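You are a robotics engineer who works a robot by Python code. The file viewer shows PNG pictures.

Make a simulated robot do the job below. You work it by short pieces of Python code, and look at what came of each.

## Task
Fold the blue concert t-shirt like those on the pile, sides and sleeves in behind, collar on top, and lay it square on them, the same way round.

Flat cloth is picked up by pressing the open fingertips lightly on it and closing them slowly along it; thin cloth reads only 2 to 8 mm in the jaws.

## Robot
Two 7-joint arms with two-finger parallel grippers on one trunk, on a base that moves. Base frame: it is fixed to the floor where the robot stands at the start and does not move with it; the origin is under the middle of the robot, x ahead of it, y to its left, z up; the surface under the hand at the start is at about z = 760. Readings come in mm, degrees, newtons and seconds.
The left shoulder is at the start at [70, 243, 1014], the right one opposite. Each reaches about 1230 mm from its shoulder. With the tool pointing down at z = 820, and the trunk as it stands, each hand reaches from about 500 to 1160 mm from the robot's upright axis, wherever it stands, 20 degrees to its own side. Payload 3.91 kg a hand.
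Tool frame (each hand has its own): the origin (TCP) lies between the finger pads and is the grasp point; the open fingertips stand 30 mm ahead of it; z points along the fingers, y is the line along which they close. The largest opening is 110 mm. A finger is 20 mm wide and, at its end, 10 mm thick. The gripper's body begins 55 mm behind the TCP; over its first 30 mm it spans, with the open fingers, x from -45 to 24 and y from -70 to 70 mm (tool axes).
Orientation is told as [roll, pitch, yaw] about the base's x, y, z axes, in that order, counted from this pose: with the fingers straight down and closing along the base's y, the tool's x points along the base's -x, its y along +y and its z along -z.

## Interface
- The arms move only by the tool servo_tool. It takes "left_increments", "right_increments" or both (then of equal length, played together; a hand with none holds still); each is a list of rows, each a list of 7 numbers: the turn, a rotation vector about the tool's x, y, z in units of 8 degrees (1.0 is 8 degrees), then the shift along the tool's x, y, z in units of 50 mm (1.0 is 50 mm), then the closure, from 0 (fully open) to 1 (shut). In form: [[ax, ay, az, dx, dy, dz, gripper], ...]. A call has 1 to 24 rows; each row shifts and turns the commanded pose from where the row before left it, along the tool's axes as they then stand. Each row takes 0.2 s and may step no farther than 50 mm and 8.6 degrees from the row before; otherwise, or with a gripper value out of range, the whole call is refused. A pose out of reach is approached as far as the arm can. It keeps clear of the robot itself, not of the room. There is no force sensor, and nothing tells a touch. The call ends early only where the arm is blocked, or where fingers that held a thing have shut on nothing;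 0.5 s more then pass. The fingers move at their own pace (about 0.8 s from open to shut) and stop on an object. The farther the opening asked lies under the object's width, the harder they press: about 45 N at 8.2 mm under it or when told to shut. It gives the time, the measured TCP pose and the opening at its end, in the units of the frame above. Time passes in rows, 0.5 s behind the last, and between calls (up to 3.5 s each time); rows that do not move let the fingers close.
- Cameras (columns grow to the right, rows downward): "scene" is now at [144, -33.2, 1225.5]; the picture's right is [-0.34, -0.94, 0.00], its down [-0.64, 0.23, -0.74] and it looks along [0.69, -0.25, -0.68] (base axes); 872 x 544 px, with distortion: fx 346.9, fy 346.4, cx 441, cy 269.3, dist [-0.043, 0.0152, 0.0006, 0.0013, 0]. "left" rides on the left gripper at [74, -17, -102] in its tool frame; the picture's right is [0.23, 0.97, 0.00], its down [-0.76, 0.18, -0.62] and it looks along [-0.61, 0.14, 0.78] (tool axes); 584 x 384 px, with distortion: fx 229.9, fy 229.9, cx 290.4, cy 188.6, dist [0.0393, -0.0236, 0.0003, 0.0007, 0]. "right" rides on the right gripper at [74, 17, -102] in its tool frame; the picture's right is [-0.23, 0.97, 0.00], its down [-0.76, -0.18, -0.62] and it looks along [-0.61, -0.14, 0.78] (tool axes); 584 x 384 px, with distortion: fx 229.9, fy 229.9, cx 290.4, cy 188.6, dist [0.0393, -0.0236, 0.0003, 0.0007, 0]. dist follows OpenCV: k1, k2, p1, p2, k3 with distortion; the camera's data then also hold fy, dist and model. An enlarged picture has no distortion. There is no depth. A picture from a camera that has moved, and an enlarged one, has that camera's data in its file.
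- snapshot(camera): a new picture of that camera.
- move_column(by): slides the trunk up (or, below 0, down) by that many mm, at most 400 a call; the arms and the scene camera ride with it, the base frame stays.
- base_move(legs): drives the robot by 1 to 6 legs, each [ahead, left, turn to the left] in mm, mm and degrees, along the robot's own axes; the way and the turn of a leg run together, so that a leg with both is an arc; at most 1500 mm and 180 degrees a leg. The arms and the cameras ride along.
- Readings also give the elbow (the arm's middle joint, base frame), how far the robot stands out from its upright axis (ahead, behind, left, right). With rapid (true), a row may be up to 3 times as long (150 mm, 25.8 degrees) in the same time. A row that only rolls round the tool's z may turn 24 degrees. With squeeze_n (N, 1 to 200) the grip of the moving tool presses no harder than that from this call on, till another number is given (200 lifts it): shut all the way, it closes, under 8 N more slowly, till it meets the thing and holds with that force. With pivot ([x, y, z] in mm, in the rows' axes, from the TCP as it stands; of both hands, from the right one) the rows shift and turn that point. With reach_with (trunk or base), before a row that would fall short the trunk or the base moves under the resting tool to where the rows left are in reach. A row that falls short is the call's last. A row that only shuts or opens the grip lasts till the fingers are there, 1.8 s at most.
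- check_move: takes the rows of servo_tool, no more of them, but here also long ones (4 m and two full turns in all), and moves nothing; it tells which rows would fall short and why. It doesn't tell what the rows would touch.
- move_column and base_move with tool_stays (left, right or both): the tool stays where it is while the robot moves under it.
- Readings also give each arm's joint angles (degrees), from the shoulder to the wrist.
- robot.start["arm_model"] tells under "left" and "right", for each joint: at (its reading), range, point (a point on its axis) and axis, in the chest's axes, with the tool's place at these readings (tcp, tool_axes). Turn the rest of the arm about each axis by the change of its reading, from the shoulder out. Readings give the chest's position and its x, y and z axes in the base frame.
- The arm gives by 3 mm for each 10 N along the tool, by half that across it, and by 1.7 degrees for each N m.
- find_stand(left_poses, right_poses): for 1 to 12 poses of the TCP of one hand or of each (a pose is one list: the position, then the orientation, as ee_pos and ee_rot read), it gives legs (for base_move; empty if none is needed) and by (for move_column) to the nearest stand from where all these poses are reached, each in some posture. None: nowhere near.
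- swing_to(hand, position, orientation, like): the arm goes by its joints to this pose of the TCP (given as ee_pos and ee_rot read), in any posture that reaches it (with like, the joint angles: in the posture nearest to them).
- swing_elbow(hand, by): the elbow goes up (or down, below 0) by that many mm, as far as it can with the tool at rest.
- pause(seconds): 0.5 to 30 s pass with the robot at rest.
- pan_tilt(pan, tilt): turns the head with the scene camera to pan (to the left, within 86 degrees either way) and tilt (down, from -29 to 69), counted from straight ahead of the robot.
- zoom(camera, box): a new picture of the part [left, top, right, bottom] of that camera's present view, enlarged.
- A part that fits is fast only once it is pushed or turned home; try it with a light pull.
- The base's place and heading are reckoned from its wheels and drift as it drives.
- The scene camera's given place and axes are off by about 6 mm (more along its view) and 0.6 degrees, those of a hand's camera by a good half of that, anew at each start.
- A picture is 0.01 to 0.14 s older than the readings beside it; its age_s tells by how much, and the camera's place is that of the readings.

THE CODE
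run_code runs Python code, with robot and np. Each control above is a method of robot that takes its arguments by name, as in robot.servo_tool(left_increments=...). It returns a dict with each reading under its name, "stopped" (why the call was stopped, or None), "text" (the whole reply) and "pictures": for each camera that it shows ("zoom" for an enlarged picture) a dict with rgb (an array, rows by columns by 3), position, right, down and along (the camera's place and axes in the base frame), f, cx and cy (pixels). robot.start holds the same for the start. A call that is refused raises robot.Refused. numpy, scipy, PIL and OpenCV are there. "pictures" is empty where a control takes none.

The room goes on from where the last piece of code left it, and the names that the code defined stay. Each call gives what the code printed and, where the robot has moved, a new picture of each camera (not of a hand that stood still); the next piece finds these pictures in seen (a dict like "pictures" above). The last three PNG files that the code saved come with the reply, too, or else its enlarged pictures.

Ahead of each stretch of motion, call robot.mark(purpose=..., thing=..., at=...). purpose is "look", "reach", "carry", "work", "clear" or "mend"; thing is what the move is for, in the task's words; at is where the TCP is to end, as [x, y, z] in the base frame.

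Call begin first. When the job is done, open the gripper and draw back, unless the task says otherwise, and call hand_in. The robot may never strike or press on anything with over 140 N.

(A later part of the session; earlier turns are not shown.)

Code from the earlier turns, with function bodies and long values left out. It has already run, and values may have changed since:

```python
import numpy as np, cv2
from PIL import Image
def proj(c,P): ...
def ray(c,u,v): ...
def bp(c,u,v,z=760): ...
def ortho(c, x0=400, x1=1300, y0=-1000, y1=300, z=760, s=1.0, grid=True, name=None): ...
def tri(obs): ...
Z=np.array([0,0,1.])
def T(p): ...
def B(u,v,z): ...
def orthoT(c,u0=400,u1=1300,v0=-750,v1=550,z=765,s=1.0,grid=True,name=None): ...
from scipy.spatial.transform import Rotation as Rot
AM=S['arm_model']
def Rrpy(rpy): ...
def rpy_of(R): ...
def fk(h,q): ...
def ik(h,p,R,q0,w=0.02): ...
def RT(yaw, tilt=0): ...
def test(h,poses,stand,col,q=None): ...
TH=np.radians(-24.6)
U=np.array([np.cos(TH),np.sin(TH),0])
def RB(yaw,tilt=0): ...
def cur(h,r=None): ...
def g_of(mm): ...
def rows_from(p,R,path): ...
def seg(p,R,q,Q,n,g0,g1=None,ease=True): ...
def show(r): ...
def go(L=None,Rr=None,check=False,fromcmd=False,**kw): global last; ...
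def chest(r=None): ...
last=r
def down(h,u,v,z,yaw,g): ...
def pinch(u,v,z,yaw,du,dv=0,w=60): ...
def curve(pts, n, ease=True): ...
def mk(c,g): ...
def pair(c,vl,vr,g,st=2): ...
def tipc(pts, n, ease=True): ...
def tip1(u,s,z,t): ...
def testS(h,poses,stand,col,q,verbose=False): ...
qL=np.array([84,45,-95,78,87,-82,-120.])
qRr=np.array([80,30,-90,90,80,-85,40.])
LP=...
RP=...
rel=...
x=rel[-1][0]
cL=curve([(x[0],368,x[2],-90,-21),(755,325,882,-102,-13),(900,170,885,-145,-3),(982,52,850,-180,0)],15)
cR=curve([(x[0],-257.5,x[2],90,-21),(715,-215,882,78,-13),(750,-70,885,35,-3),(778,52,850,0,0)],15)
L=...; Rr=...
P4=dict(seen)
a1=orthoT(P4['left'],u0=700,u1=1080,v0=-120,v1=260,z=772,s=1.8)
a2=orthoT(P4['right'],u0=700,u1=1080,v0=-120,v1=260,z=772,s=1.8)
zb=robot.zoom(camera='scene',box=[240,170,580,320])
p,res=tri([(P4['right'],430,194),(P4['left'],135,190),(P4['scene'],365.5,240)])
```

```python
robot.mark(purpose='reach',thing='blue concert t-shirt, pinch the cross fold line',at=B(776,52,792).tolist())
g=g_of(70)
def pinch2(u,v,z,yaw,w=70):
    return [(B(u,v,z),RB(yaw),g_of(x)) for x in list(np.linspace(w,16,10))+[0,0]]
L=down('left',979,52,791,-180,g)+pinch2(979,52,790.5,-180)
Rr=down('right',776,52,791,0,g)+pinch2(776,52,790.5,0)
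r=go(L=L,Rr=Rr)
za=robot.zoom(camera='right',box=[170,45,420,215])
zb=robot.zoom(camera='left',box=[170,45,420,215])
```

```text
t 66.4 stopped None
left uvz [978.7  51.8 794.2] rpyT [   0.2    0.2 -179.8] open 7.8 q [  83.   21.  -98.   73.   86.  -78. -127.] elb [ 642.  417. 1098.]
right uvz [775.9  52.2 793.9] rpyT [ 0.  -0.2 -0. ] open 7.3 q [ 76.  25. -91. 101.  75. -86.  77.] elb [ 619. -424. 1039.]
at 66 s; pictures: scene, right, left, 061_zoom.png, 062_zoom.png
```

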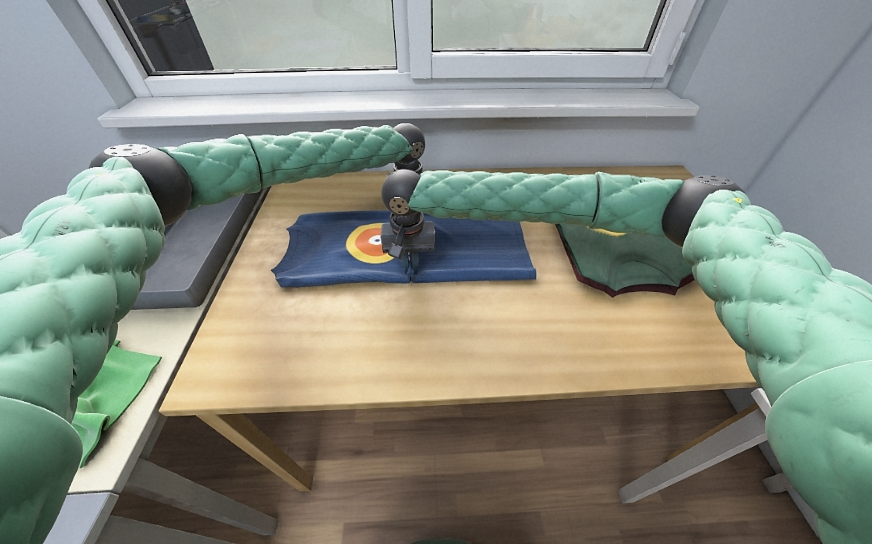

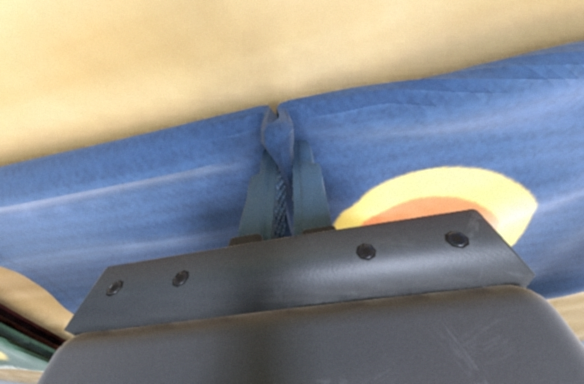

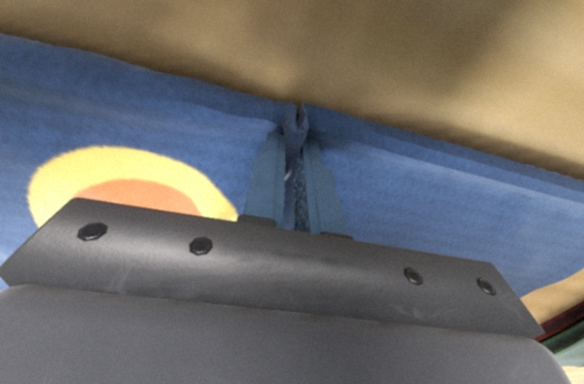

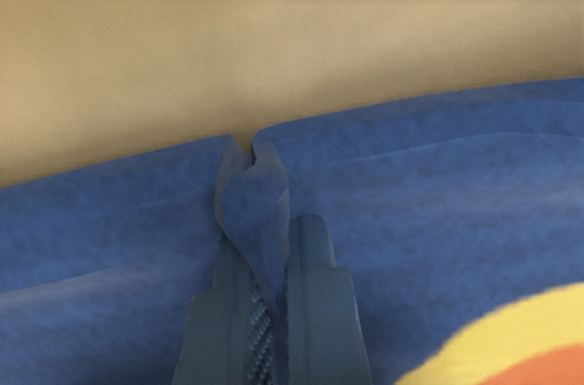

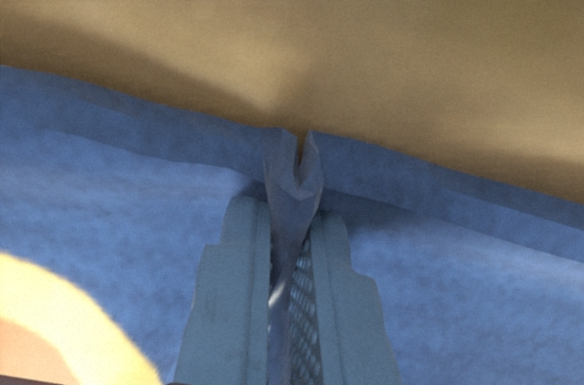

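```python
def duo(uc,vc,z,ang,half,tilt=0,g=1.0):
    # ang 0: left hand is the far one; ang 90: left hand on the left
    d=np.array([np.cos(np.radians(ang)),np.sin(np.radians(ang))])*half
    return (B(uc+d[0],vc+d[1],z),RB(-180+ang,tilt),g),(B(uc-d[0],vc-d[1],z),RB(ang,tilt),g)
n=15; L=[];Rr=[]
for i in range(1,n+1):
    t=i/n; s=0.4*t+0.6*(3*t*t-2*t**3)
    l,rr=duo(877.3,52,794+(1175-794)*s,0,101.4+1.6*min(1,s*4)); L.append(l); Rr.append(rr)
L2=[];R2=[];n=18
for i in range(1,n+1):
    t=i/n; s=0.3*t+0.7*(3*t*t-2*t**3)
    l,rr=duo(877.3+(750-877.3)*s,52+10*s,1175+10*s,90*s,103); L2.append(l); R2.append(rr)
go(L=L+L2[1::2],Rr=Rr+R2[1::2],check=True)
robot.mark(purpose='work',thing='blue concert t-shirt, lift it folded in half',at=Rr[-1][0].tolist())
r=go(L=L,Rr=Rr)
zb=robot.zoom(camera='scene',box=[280,20,560,320])
```

```text
every row is in reach
t 69.9 stopped None
left uvz [ 981.4   50.4 1171.2] rpyT [ -0.3  -0.3 179.7] open 7.6 q [ 104.   21.  -89.   71.  100.  -99. -129.] elb [ 633.  412. 1286.]
right uvz [ 775.1   51.6 1172.5] rpyT [-0.1  0.3 -0. ] open 7.2 q [ 101.   24.  -81.  101.  102. -101.   78.] elb [ 626. -419. 1267.]
at 71 s; pictures: scene, right, left, 066_zoom.png
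```

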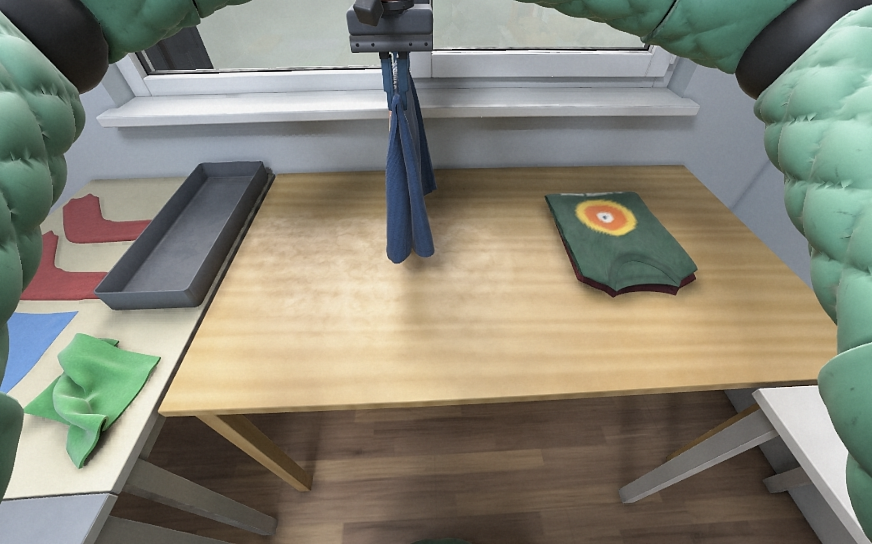

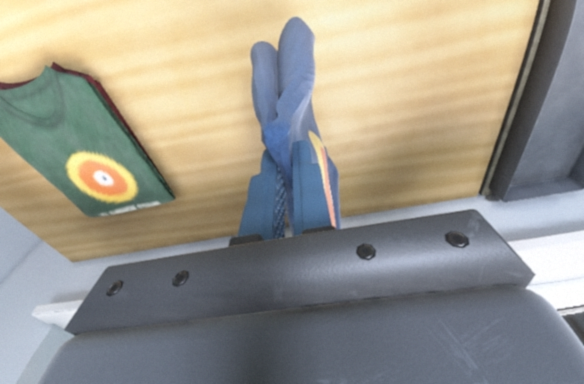

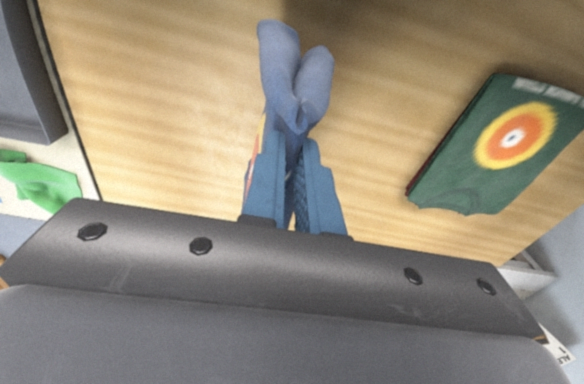

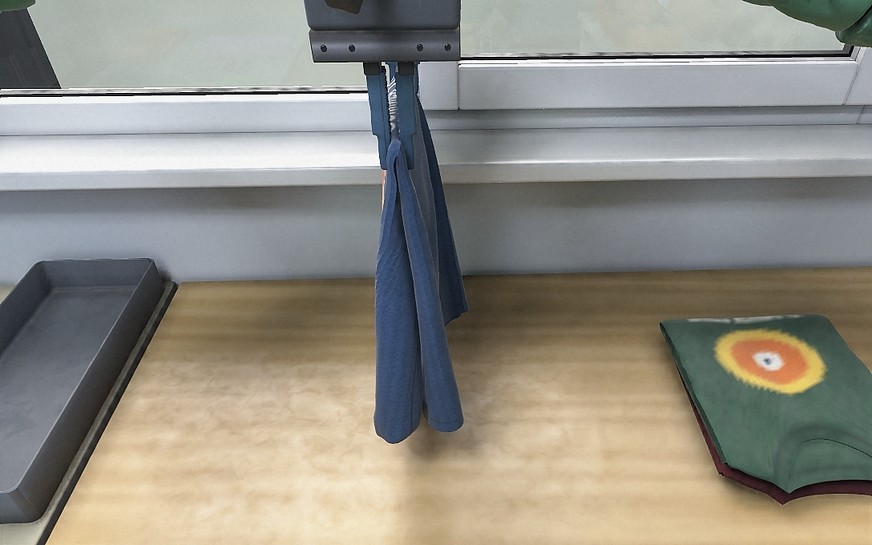

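```python
robot.mark(purpose='carry',thing='blue concert t-shirt, to the pile',at=B(800,-370,1185).tolist())
r=go(L=L2,Rr=R2)
r=robot.base_move(legs=[[102,-209,-10]]); last=r; show(r); print(r['robot x, y, heading'],r['stands out'])
```

```text
t 75.8 stopped None
left uvz [ 749.9  165.3 1184.4] rpyT [ -0.1  -0.3 -90. ] open 7.0 q [112.  44. -92. 111. 109. -96. -23.] elb [ 513.  608. 1315.]
right uvz [ 750.1  -40.3 1183.8] rpyT [-0.1  0.1 89.9] open 6.9 q [ 102.   34.  -80.  108.  104. -102.  -14.] elb [ 586. -504. 1265.]
t 78.4 stopped None
left uvz [ 850.8 -187.8 1184.6] rpyT [-1.000e-01 -2.000e-01 -1.003e+02] open 7.0 q [112.  44. -92. 111. 109. -96. -22.] elb [ 699.  292. 1315.]
right uvz [ 813.7 -389.3 1182.9] rpyT [ 0.   0.  79.4] open 6.9 q [ 102.   34.  -80.  108.  104. -102.  -14.] elb [ 566. -813. 1264.]
[42.0, -248.4, -35.1] [750.0, 270.0, 670.0, 600.0]
at 79 s; pictures: scene, right, left
```

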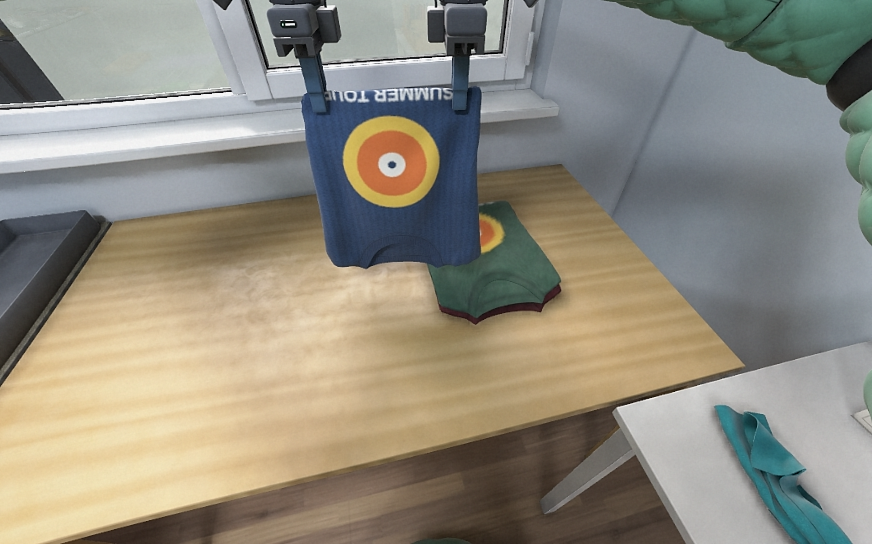

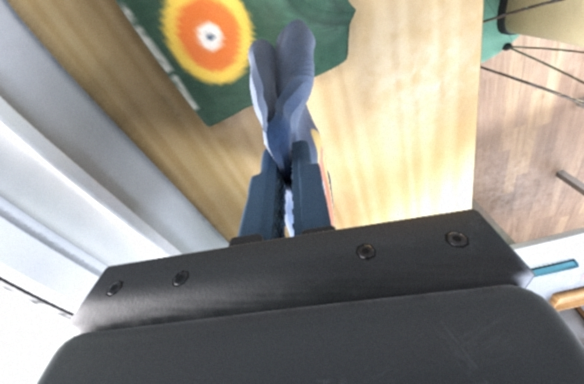

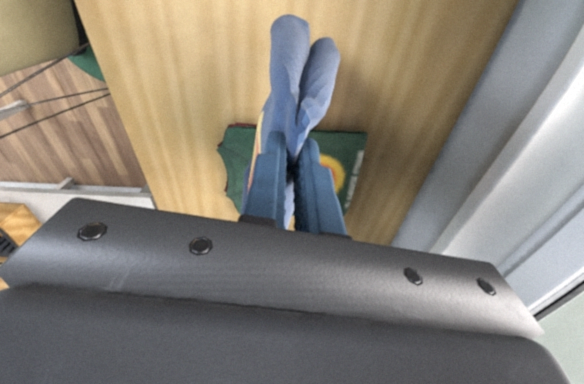

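```python
P5=dict(seen)
zb=robot.zoom(camera='scene',box=[400,180,600,340])
ims=[orthoT(c,u0=600,u1=1100,v0=-700,v1=-260,z=792,s=1.5) for c in (zb['pictures']['zoom'],P5['right'],P5['left'])]
Image.fromarray(np.hstack(ims)).save('t1.png')
orthoT(P5['scene'],u0=300,u1=1300,v0=-950,v1=550,z=760,s=0.8,name='t2.png')
zc=robot.zoom(camera='scene',box=[270,60,530,290]); Image.fromarray(zc['pictures']['zoom']['rgb']).save('t3.png')
s5=P5['scene']
pl,pr=cur('left')[0],cur('right')[0]; nrm=np.cross(pl-pr,Z); nrm/=np.linalg.norm(nrm)
if nrm@U>0: nrm=-nrm
def onplane(c,u,v,off=0):
    d=ray(c,u,v); t=((pl+off*nrm-c['position'])@nrm)/(d@nrm); return c['position']+t*d
for px in [(303,97),(481,89),(333,265),(366,269),(441,265),(478,258),(392,165)]:
    p=onplane(s5,*px,15); print(px,T(p).round(0),'along',round((p-(pl+pr)/2)@(pl-pr)/np.linalg.norm(pl-pr)))
```

```text
(303, 97) [ 840. -166. 1184.] along 122
(481, 89) [ 793. -419. 1189.] along -136
(333, 265) [ 845. -134.  838.] along 151
(366, 269) [ 833. -202.  822.] along 83
(441, 265) [ 803. -363.  825.] along -81
(478, 258) [ 789. -442.  843.] along -161
(392, 165) [ 818. -282. 1071.] along 3
at 81 s; pictures: t1.png, t2.png, t3.png
```

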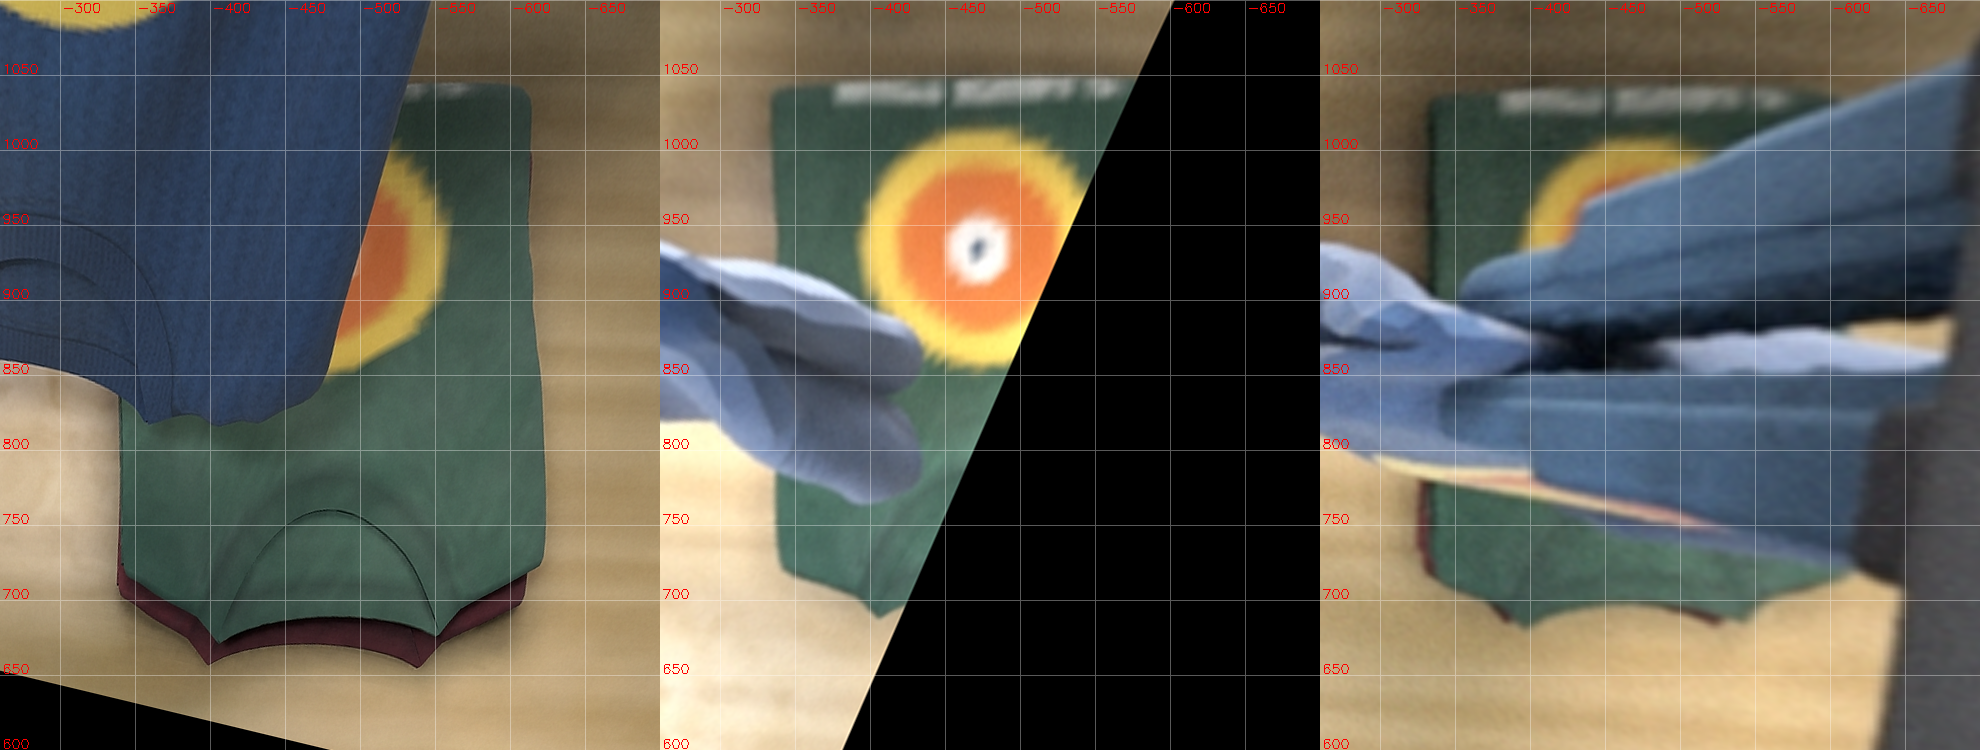

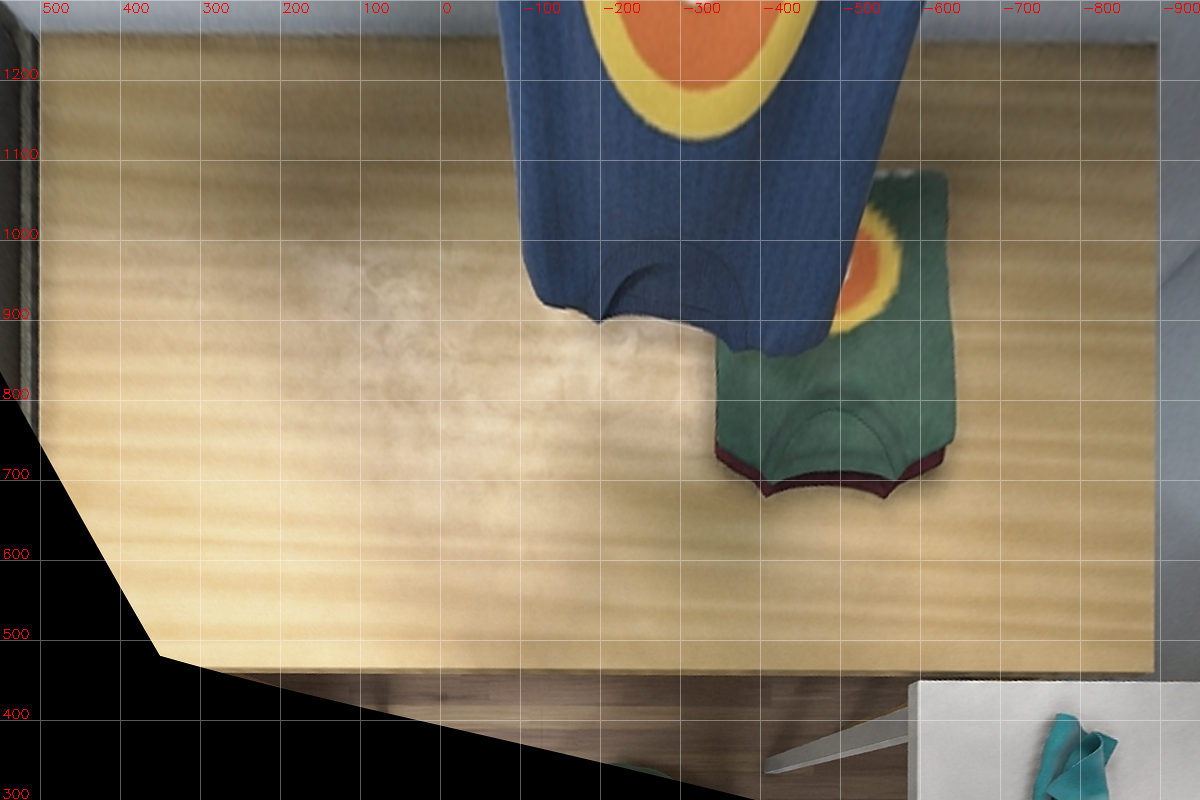

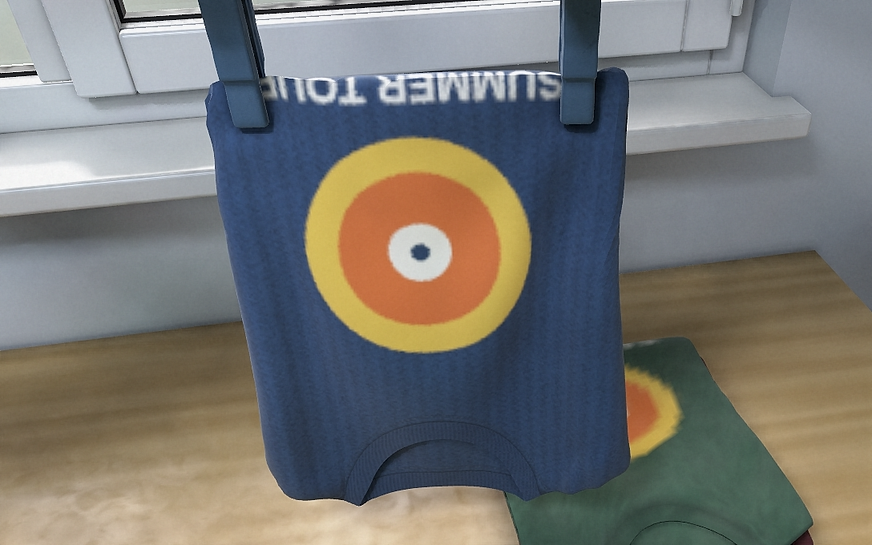

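```python
pl,pr=T(cur('left')[0]),T(cur('right')[0]); c0=(pl+pr)/2; a0=np.degrees(np.arctan2(pl[1]-pr[1],pl[0]-pr[0])); print(c0,a0,np.linalg.norm(pl-pr))
ANG=91.3; HALF=102.8
L=[];Rr=[];n=13
for i in range(1,n+1):
    t=i/n; s=0.15*t+0.85*(3*t*t-2*t**3)
    l,rr=duo(c0[0]+(660-c0[0])*s,c0[1]+(-480-c0[1])*s,c0[2]+(1167-c0[2])*s**3,a0+(ANG-a0)*s,HALF); L.append(l); Rr.append(rr)
lay=tipc([(660,-480,1137,0,0),(672,-480,1109,0,0),(690,-479.5,1093,0,0),(745,-478.5,1064,0,3),(880,-476,938,0,17),(1014,-473.5,813,0,33)],24)
LL=[];RL=[]
for u,v,z,_,t in lay:
    l,rr=duo(u,v,z,ANG,HALF,t); LL.append(l); RL.append(rr)
go(L=L[1::2]+LL[1::2],Rr=Rr[1::2]+RL[1::2],check=True)
```

```text
[ 832.25145335 -288.53859083 1183.75      ] 79.57590956197978 204.91337194043737
every row is in reach
at 81 s; pictures: scene
```

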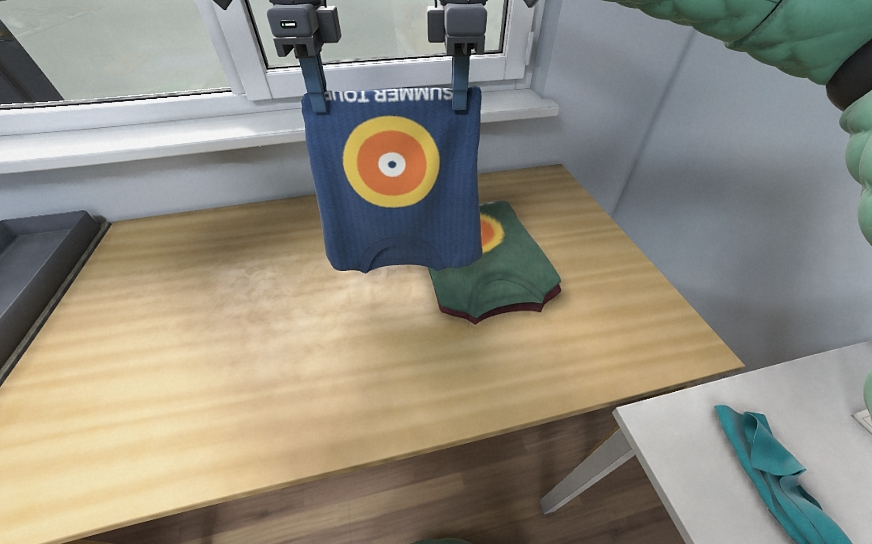

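```python
robot.mark(purpose='carry',thing='blue concert t-shirt, over the pile',at=Rr[-1][0].tolist())
r=go(L=L,Rr=Rr)
```

```text
t 84.4 stopped None
left uvz [ 657.1 -375.4 1166.7] rpyT [  0.1  -0.2 -88.6] open 7.0 q [115.  25. -91. 120. 113. -87.  17.] elb [ 744.  121. 1375.]
right uvz [ 661.5 -581.5 1167.1] rpyT [-0.2  0.1 91.3] open 6.9 q [  99.   61.  -75.  127.  107. -105.  -34.] elb [ 364. -962. 1220.]
at 85 s; pictures: scene, right, left
```

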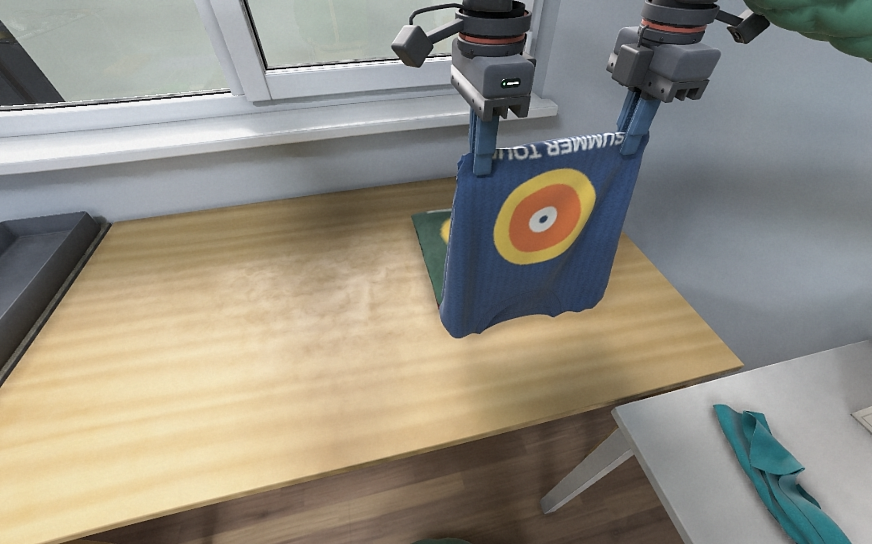

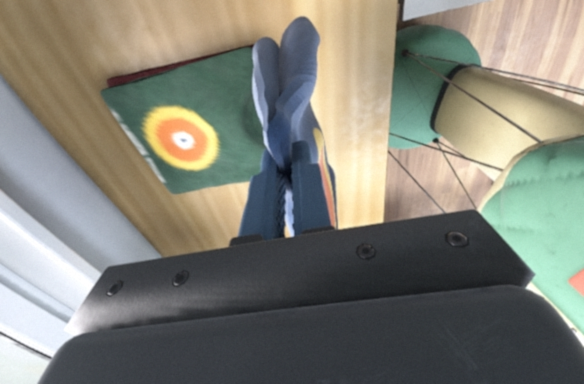

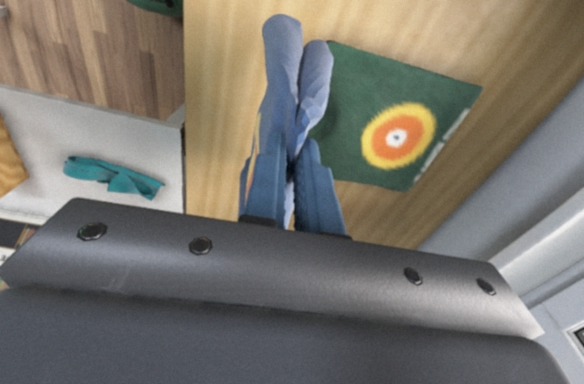

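```python
P6=dict(seen)
ims=[orthoT(c,u0=560,u1=1100,v0=-700,v1=-260,z=792,s=1.5) for c in (P6['left'],P6['right'])]
Image.fromarray(np.hstack(ims)).save('t1.png')
print('plogo',T(tri([(P6['left'],397,137),(P6['right'],183,140)])[0]).round(0))
print('far L',T(tri([(P6['left'],481,87),(P6['right'],171,192)])[0]).round(0),'far R',T(tri([(P6['left'],409,191),(P6['right'],101,92)])[0]).round(0))
for c,px,z in [('left',(282,15),826),('left',(318,41),838),('right',(303,17),826),('right',(265,38),838)]:
    print(c,px,T(bp(P6[c],*px,z)).round(0))
```

```text
plogo [ 933. -471.  791.]
far L [1039. -336.  788.] far R [1038. -598.  798.]
left (282, 15) [ 631. -322.  826.]
left (318, 41) [ 693. -338.  838.]
right (303, 17) [ 632. -636.  826.]
right (265, 38) [ 695. -623.  838.]
at 85 s; pictures: t1.png
```

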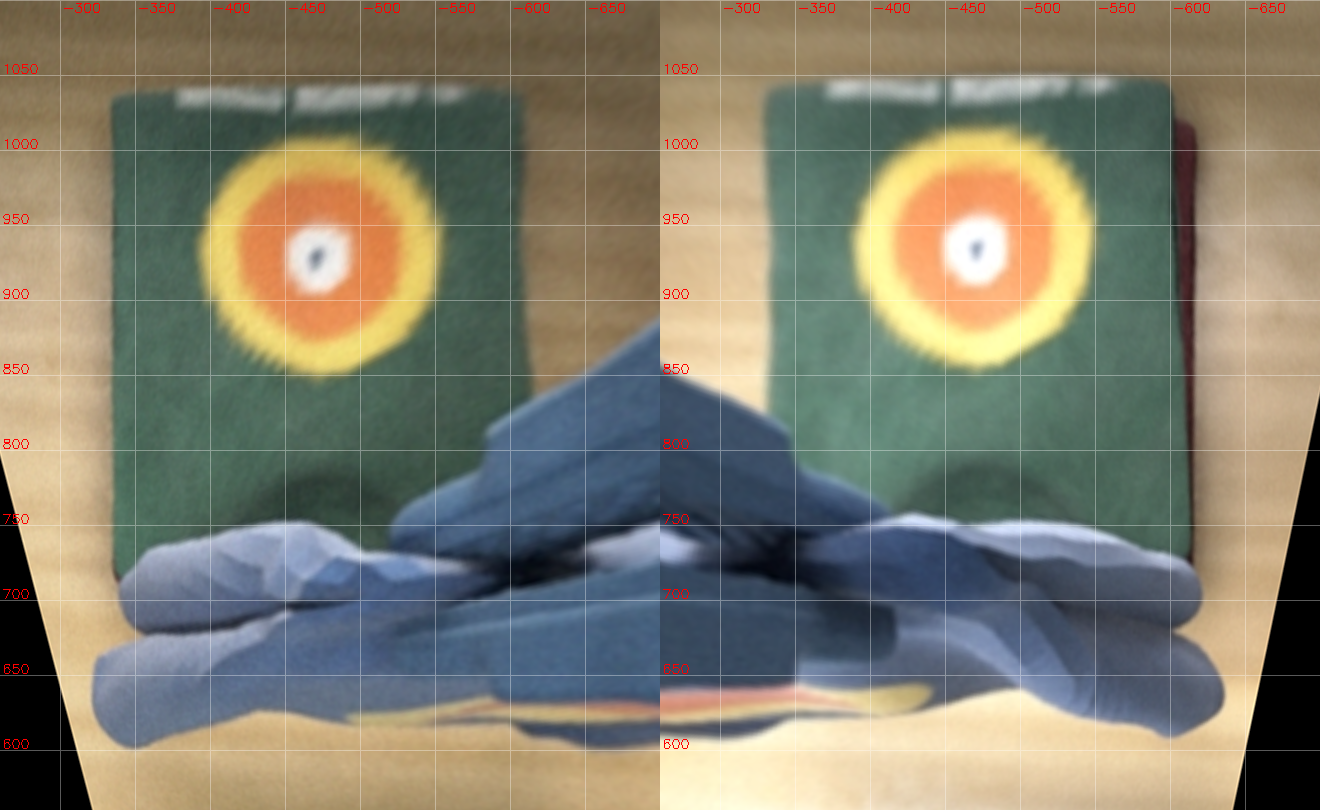

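```python
lay=tipc([(659.5,-478.5,1137,0,0),(660,-477,1110,0,0),(670,-476.3,1094,0,0),(702,-475.8,1082,0,0.5),(756,-475,1064,0,3),(885,-473,938,0,17),(1014,-471,813,0,33)],24)
LL=[];RL=[]
for u,v,z,_,t in lay:
    l,rr=duo(u,v,z,ANG,HALF,t); LL.append(l); RL.append(rr)
robot.mark(purpose='carry',thing='blue concert t-shirt, lay it on the pile',at=RL[-1][0].tolist())
r=go(L=LL,Rr=RL)
zb=robot.zoom(camera='scene',box=[380,170,620,350])
orthoT(zb['pictures']['zoom'],u0=600,u1=1100,v0=-700,v1=-260,z=808,s=1.6,name='t1.png')
Image.fromarray(zb['pictures']['zoom']['rgb']).save('t2.png')
```

```text
t 90.8 stopped None
left uvz [1026.3 -367.7  839.3] rpyT [-32.9   1.1 -89. ] open 7.0 q [  85.   13. -100.   56.  118.  -98.  -36.] elb [ 795.    4. 1113.]
right uvz [1031.8 -572.4  838.8] rpyT [33.  -0.8 91.4] open 6.9 q [  83.   20.  -95.   50.  101. -110.  -71.] elb [ 648. -702. 1099.]
at 92 s; pictures: scene, right, left, t1.png, t2.png
```

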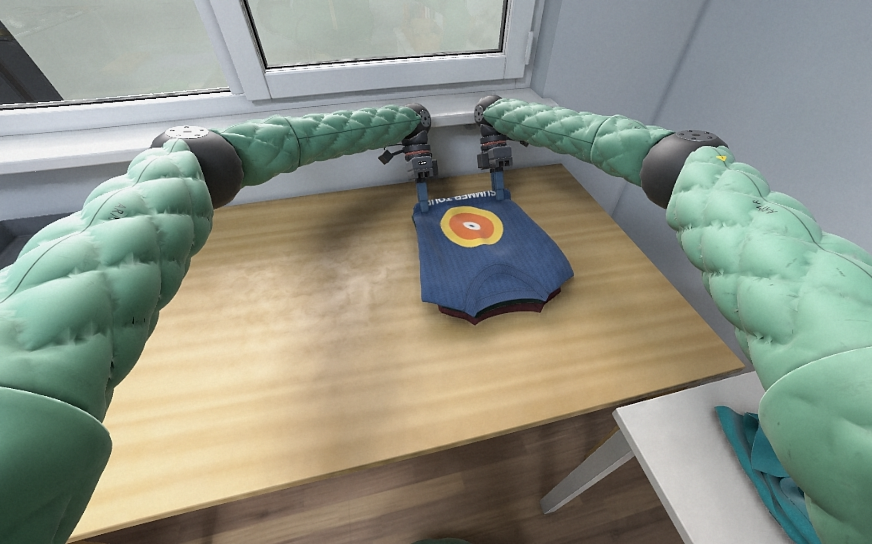

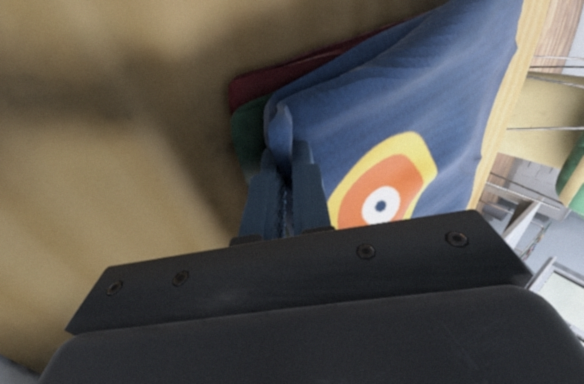

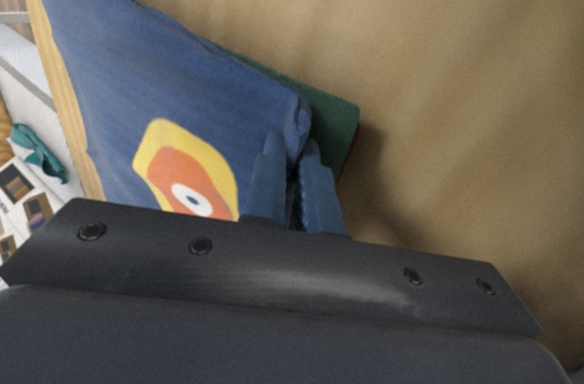

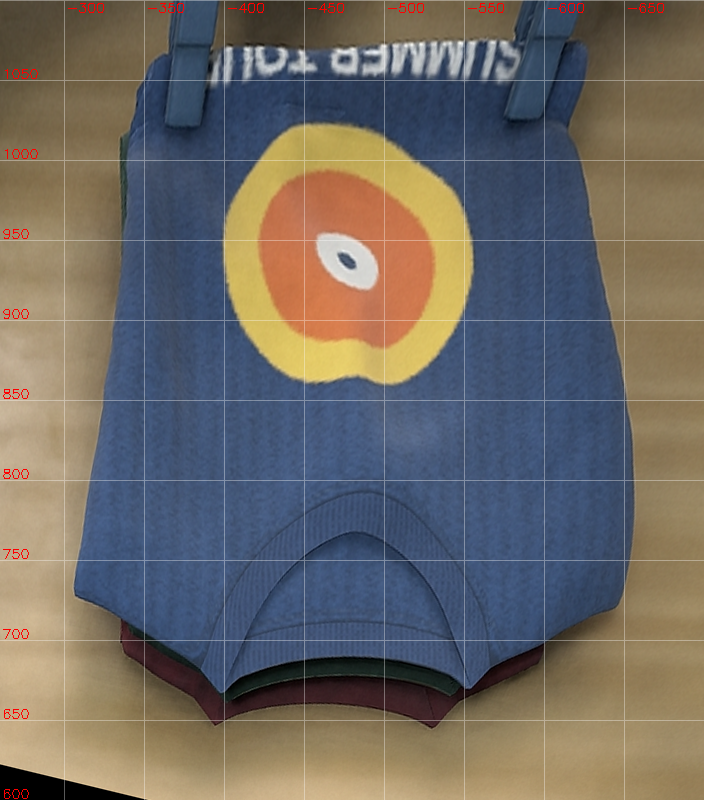

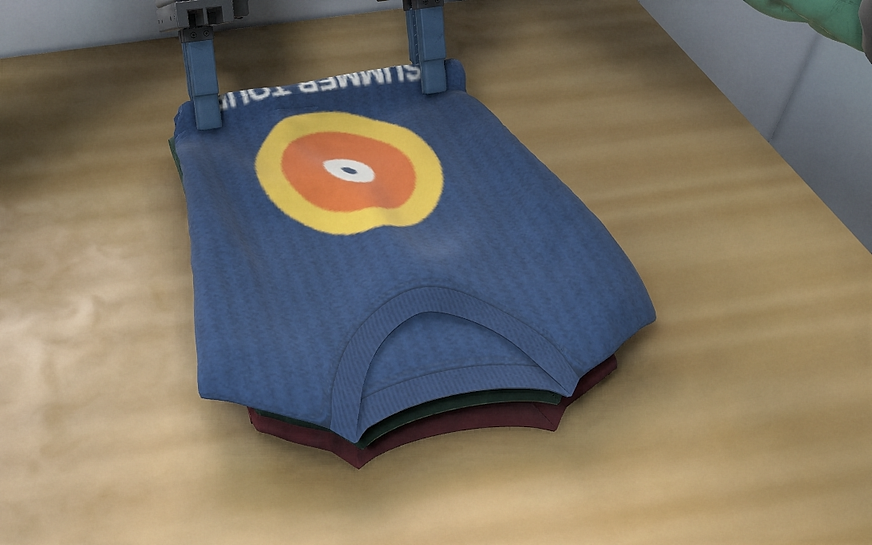

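```python
P7=dict(seen)
ims=[orthoT(c,u0=600,u1=1100,v0=-700,v1=-260,z=810,s=1.4) for c in (P7['left'],P7['right'])]
Image.fromarray(np.hstack(ims)).save('t1.png')
def RTv(yaw,tv=0):  # tv>0: gripper body leans to +v
    return Rot.from_euler('x',-tv,degrees=True).as_matrix()@RT(yaw)
def poses(uc,vf,yl,yr):
    Ls=[('a',(uc+165,vf+300,795),RTv(yl)),('b',(uc+165,vf,1090),RTv(yl)),('c',(uc+165,vf-300,805),RTv(yl,-15))]
    Rs=[('b',(uc-165,vf,1090),RTv(yr)),('c',(uc-165,vf-300,805),RTv(yr,-15)),('b',(uc-165,vf,1090),RTv(yr)),('a',(uc-165,vf+300,805),RTv(yr,15))]
    return Ls,Rs
for uc,st in [(790,(40,0,0)),(790,(60,-50,0)),(760,(20,-50,0)),(790,(60,-120,10)),(790,(80,-150,20)),(790,(60,60,-10)),(790,(100,-20,0))]:
    Ls,Rs=poses(uc,80,-180,0)
    print(uc,st,testS('left',Ls,st,150,np.array([84,45,-95,78,87,-82,-140.])),testS('right',Rs,st,150,np.array([90,30,-85,110,90,-90,70.])))
```

```text
790 (40, 0, 0) (0, 12) (0, 7)
790 (60, -50, 0) (0, 19) (0, 1)
760 (20, -50, 0) (0, 19) (0, 1)
790 (60, -120, 10) (0, 12) (0, 5)
790 (80, -150, 20) (0, 4) (0, 4)
790 (60, 60, -10) (0, 19) (0, 2)
790 (100, -20, 0) (0, 19) (0, 4)
at 92 s; pictures: t1.png
```

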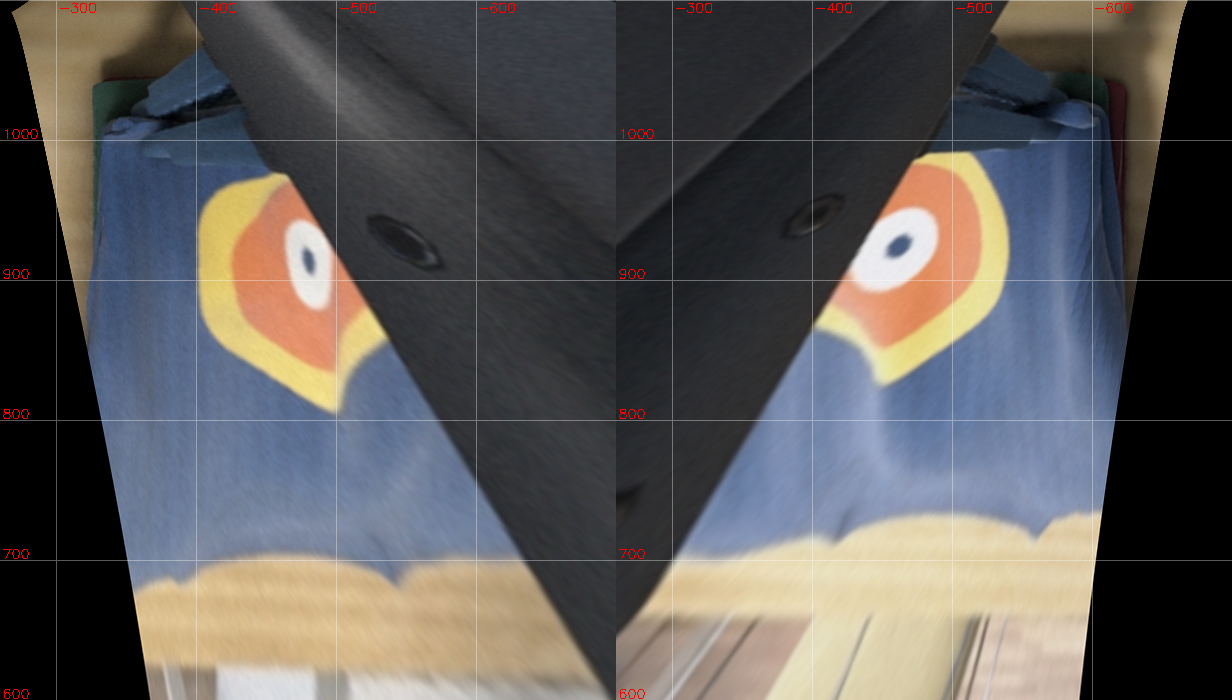

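```python
up=tipc([(1014,-471,813,0,33),(885,-473,942,0,17),(765,-474,1062,0,3),(722,-470,1120,0,0),(712,-452,1158,0,0)],19)
LL=[];RL=[]
for u,v,z,_,t in up:
    l,rr=duo(u,v,z,ANG,HALF,t); LL.append(l); RL.append(rr)
robot.mark(purpose='mend',thing='blue concert t-shirt, lift it off the pile to refold its spread sides',at=RL[-1][0].tolist())
r=go(L=LL,Rr=RL)
x,y,hd=last['robot x, y, heading']; b=T([x,y,0]); hT=hd-np.degrees(TH); print(b,hT)
d=np.array([60,-5])-b[:2]; am=np.radians(hT/2); leg=[d[0]*np.cos(am)+d[1]*np.sin(am),-d[0]*np.sin(am)+d[1]*np.cos(am),-hT]; print(leg)
```

```text
t 96.6 stopped None
left uvz [ 711.6 -347.9 1187.2] rpyT [ -0.4  -0.1 -88.8] open 6.9 q [115.  28. -91. 116. 114. -90.   9.] elb [ 738.  155. 1370.]
right uvz [ 715.2 -552.7 1186.7] rpyT [ 0.1  0.1 91.1] open 6.8 q [ 104.   55.  -80.  120.  108. -104.  -34.] elb [ 412. -934. 1253.]
[ 141.46718114 -208.09768538    0.        ] -10.399999999999999
[np.float64(-99.53916195448436), np.float64(194.87823543646076), np.float64(10.399999999999999)]
at 97 s; pictures: scene, right, left
```

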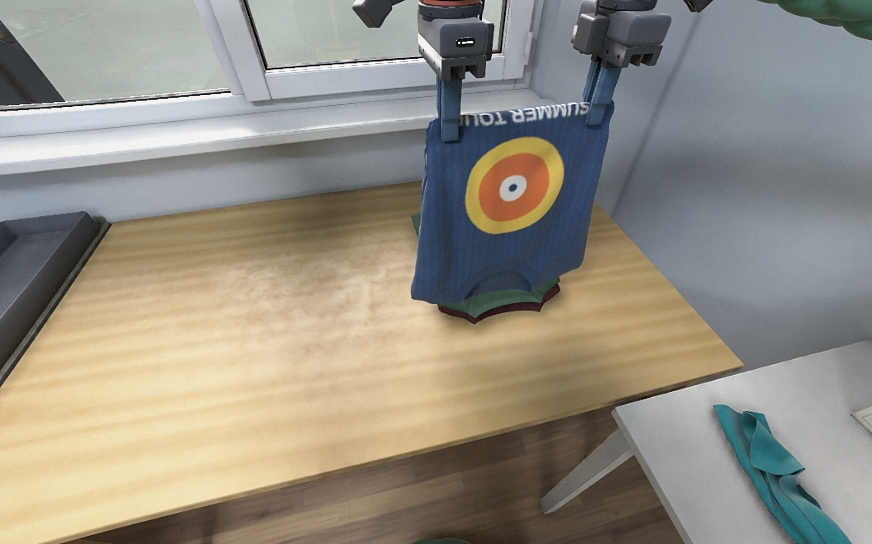

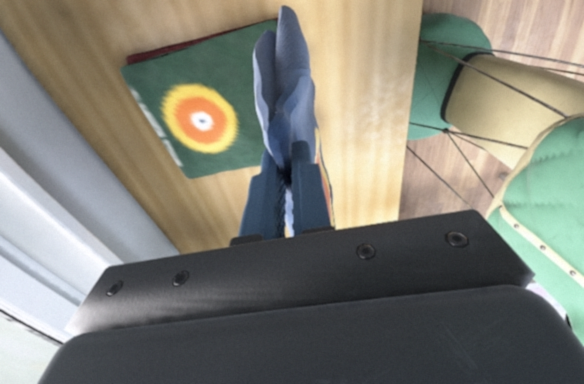

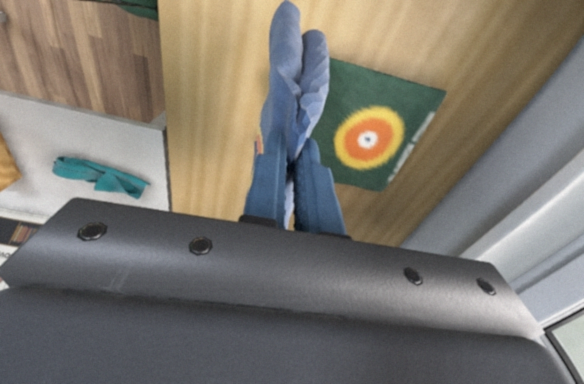

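```python
robot.mark(purpose='mend',thing='blue concert t-shirt, carry it to the free part of the table',at=B(690,420,1130).tolist())
r=robot.base_move(legs=[[-100,195,10.4]]); last=r; show(r); print(T([*r['robot x, y, heading'][:2],0]),r['robot x, y, heading'])
```

```text
t 100.0 stopped None
left uvz [ 645.3  -32.7 1187. ] rpyT [ -0.1  -0.1 -77.8] open 6.9 q [115.  28. -91. 116. 114. -90.  10.] elb [ 577.  467. 1370.]
right uvz [ 687.1 -233.6 1187. ] rpyT [1.000e-01 0.000e+00 1.018e+02] open 6.8 q [ 104.   55.  -80.  120.  108. -104.  -34.] elb [ 461. -666. 1253.]
[58.54723805 -0.80057243  0.        ] [52.9, -25.1, -24.2]
at 100 s; pictures: scene, right, left
```

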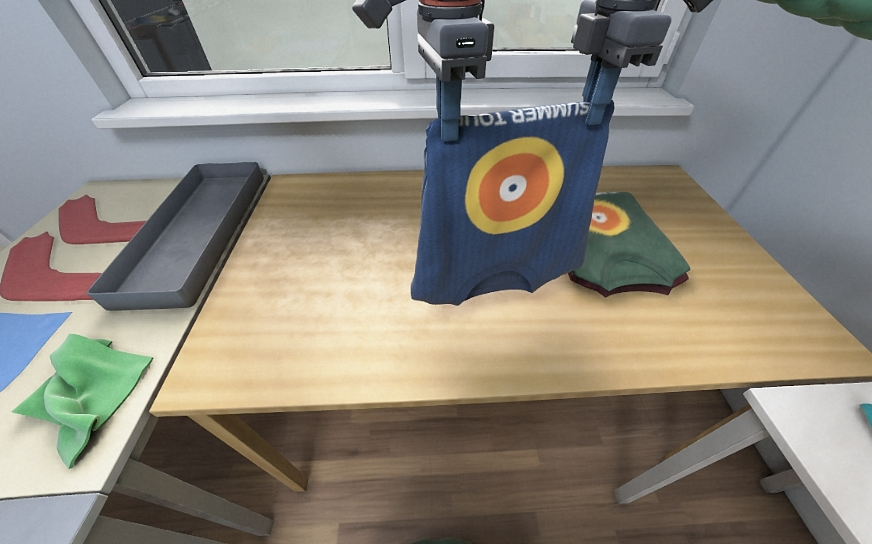

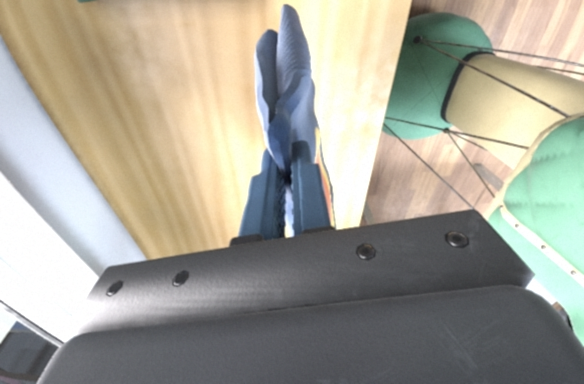

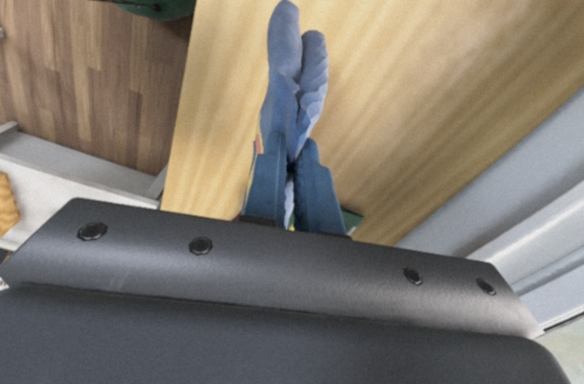

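```python
def RBv(yaw,tv=0): return Rot.from_euler('z',TH).as_matrix()@RTv(yaw,tv)
def tipv(u,v,z,yaw,tv,g):
    t=np.radians(tv); return (B(u,v+30*np.sin(t),z+30*np.cos(t)),RBv(yaw,tv),g)
pl,pr=T(cur('left')[0]),T(cur('right')[0]); c0=(pl+pr)/2; a0=np.degrees(np.arctan2(pl[1]-pr[1],pl[0]-pr[0]))
L=[];Rr=[];n=22
for i in range(1,n+1):
    t=i/n; s=0.25*t+0.75*(3*t*t-2*t**3)
    l,rr=duo(c0[0]+(800-c0[0])*(1-(1-s)**2),c0[1]+(405-c0[1])*s,c0[2]+(1137-c0[2])*s,a0*(1-s),HALF); L.append(l); Rr.append(rr)
lay=curve([(800,405,1107,0,0),(800,405,1076,0,0),(800,396,1060,0,0),(800,366,1046,0,0),(800,328,1020,0,-3),(800,210,902,0,-16),(800,90,782,0,-30)],20)
LL=[tipv(u+HALF,v,z,-180,t,1.0) for u,v,z,_,t in lay]; RL=[tipv(u-HALF,v,z,0,t,1.0) for u,v,z,_,t in lay]
ck=robot.check_move(left_increments=rows_from(*cur('left'),L[1::2]+LL[1::2]),right_increments=rows_from(*cur('right'),Rr[1::2]+RL[1::2]))['text']; print(ck)
if 'every row' in ck:
    robot.mark(purpose='mend',thing='blue concert t-shirt, lay it on the table for refolding',at=RL[-1][0].tolist())
    r=go(L=L,Rr=Rr)
    if r['stopped'] is None: r=go(L=LL,Rr=RL)
```

```text
every row is in reach
t 108.1 stopped None
left uvz [ 902.2  405.2 1136.6] rpyT [ 1.000e-01 -0.000e+00 -1.798e+02] open 6.8 q [ 103.   54.  -90.   89.   97. -100. -144.] elb [ 470.  656. 1244.]
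right uvz [ 698.1  405.8 1135.4] rpyT [-0.2 -0.1 -0.1] open 6.8 q [109. -12. -92.  76. 109. -89.  87.] elb [ 626.  -98. 1333.]
t 113.4 stopped None
left uvz [902.1  75.6 807.6] rpyT [-3.010e+01  1.000e-01  1.798e+02] open 6.6 q [  88.   20. -107.   84.   77.  -99. -115.] elb [ 650.  391. 1137.]
right uvz [697.1  75.2 807.8] rpyT [30.2 -0.1  0.2] open 6.8 q [  85.   32. -105.  114.   81.  -46.   83.] elb [ 608. -497. 1110.]
at 114 s; pictures: scene, right, left
```

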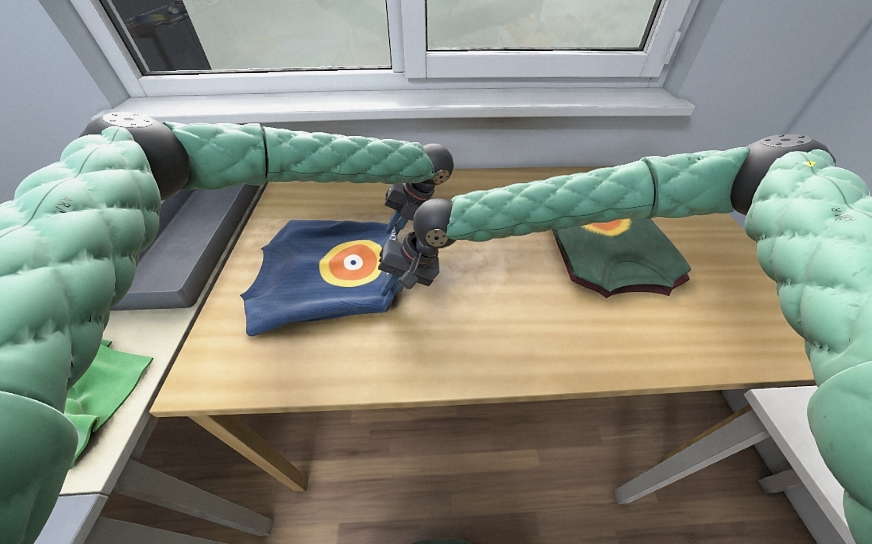

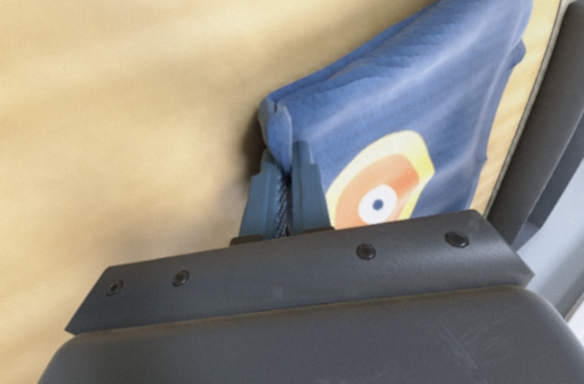

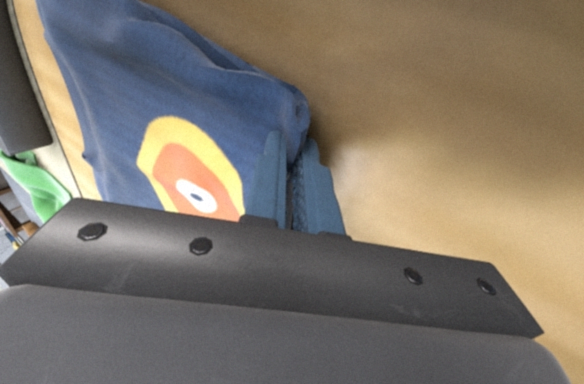

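```python
zb=robot.zoom(camera='scene',box=[220,200,440,350])
orthoT(zb['pictures']['zoom'],u0=560,u1=1040,v0=0,v1=520,z=776,s=1.8,name='t1.png')
Image.fromarray(zb['pictures']['zoom']['rgb']).save('t2.png')
```

```text
at 114 s; pictures: t1.png, t2.png
```

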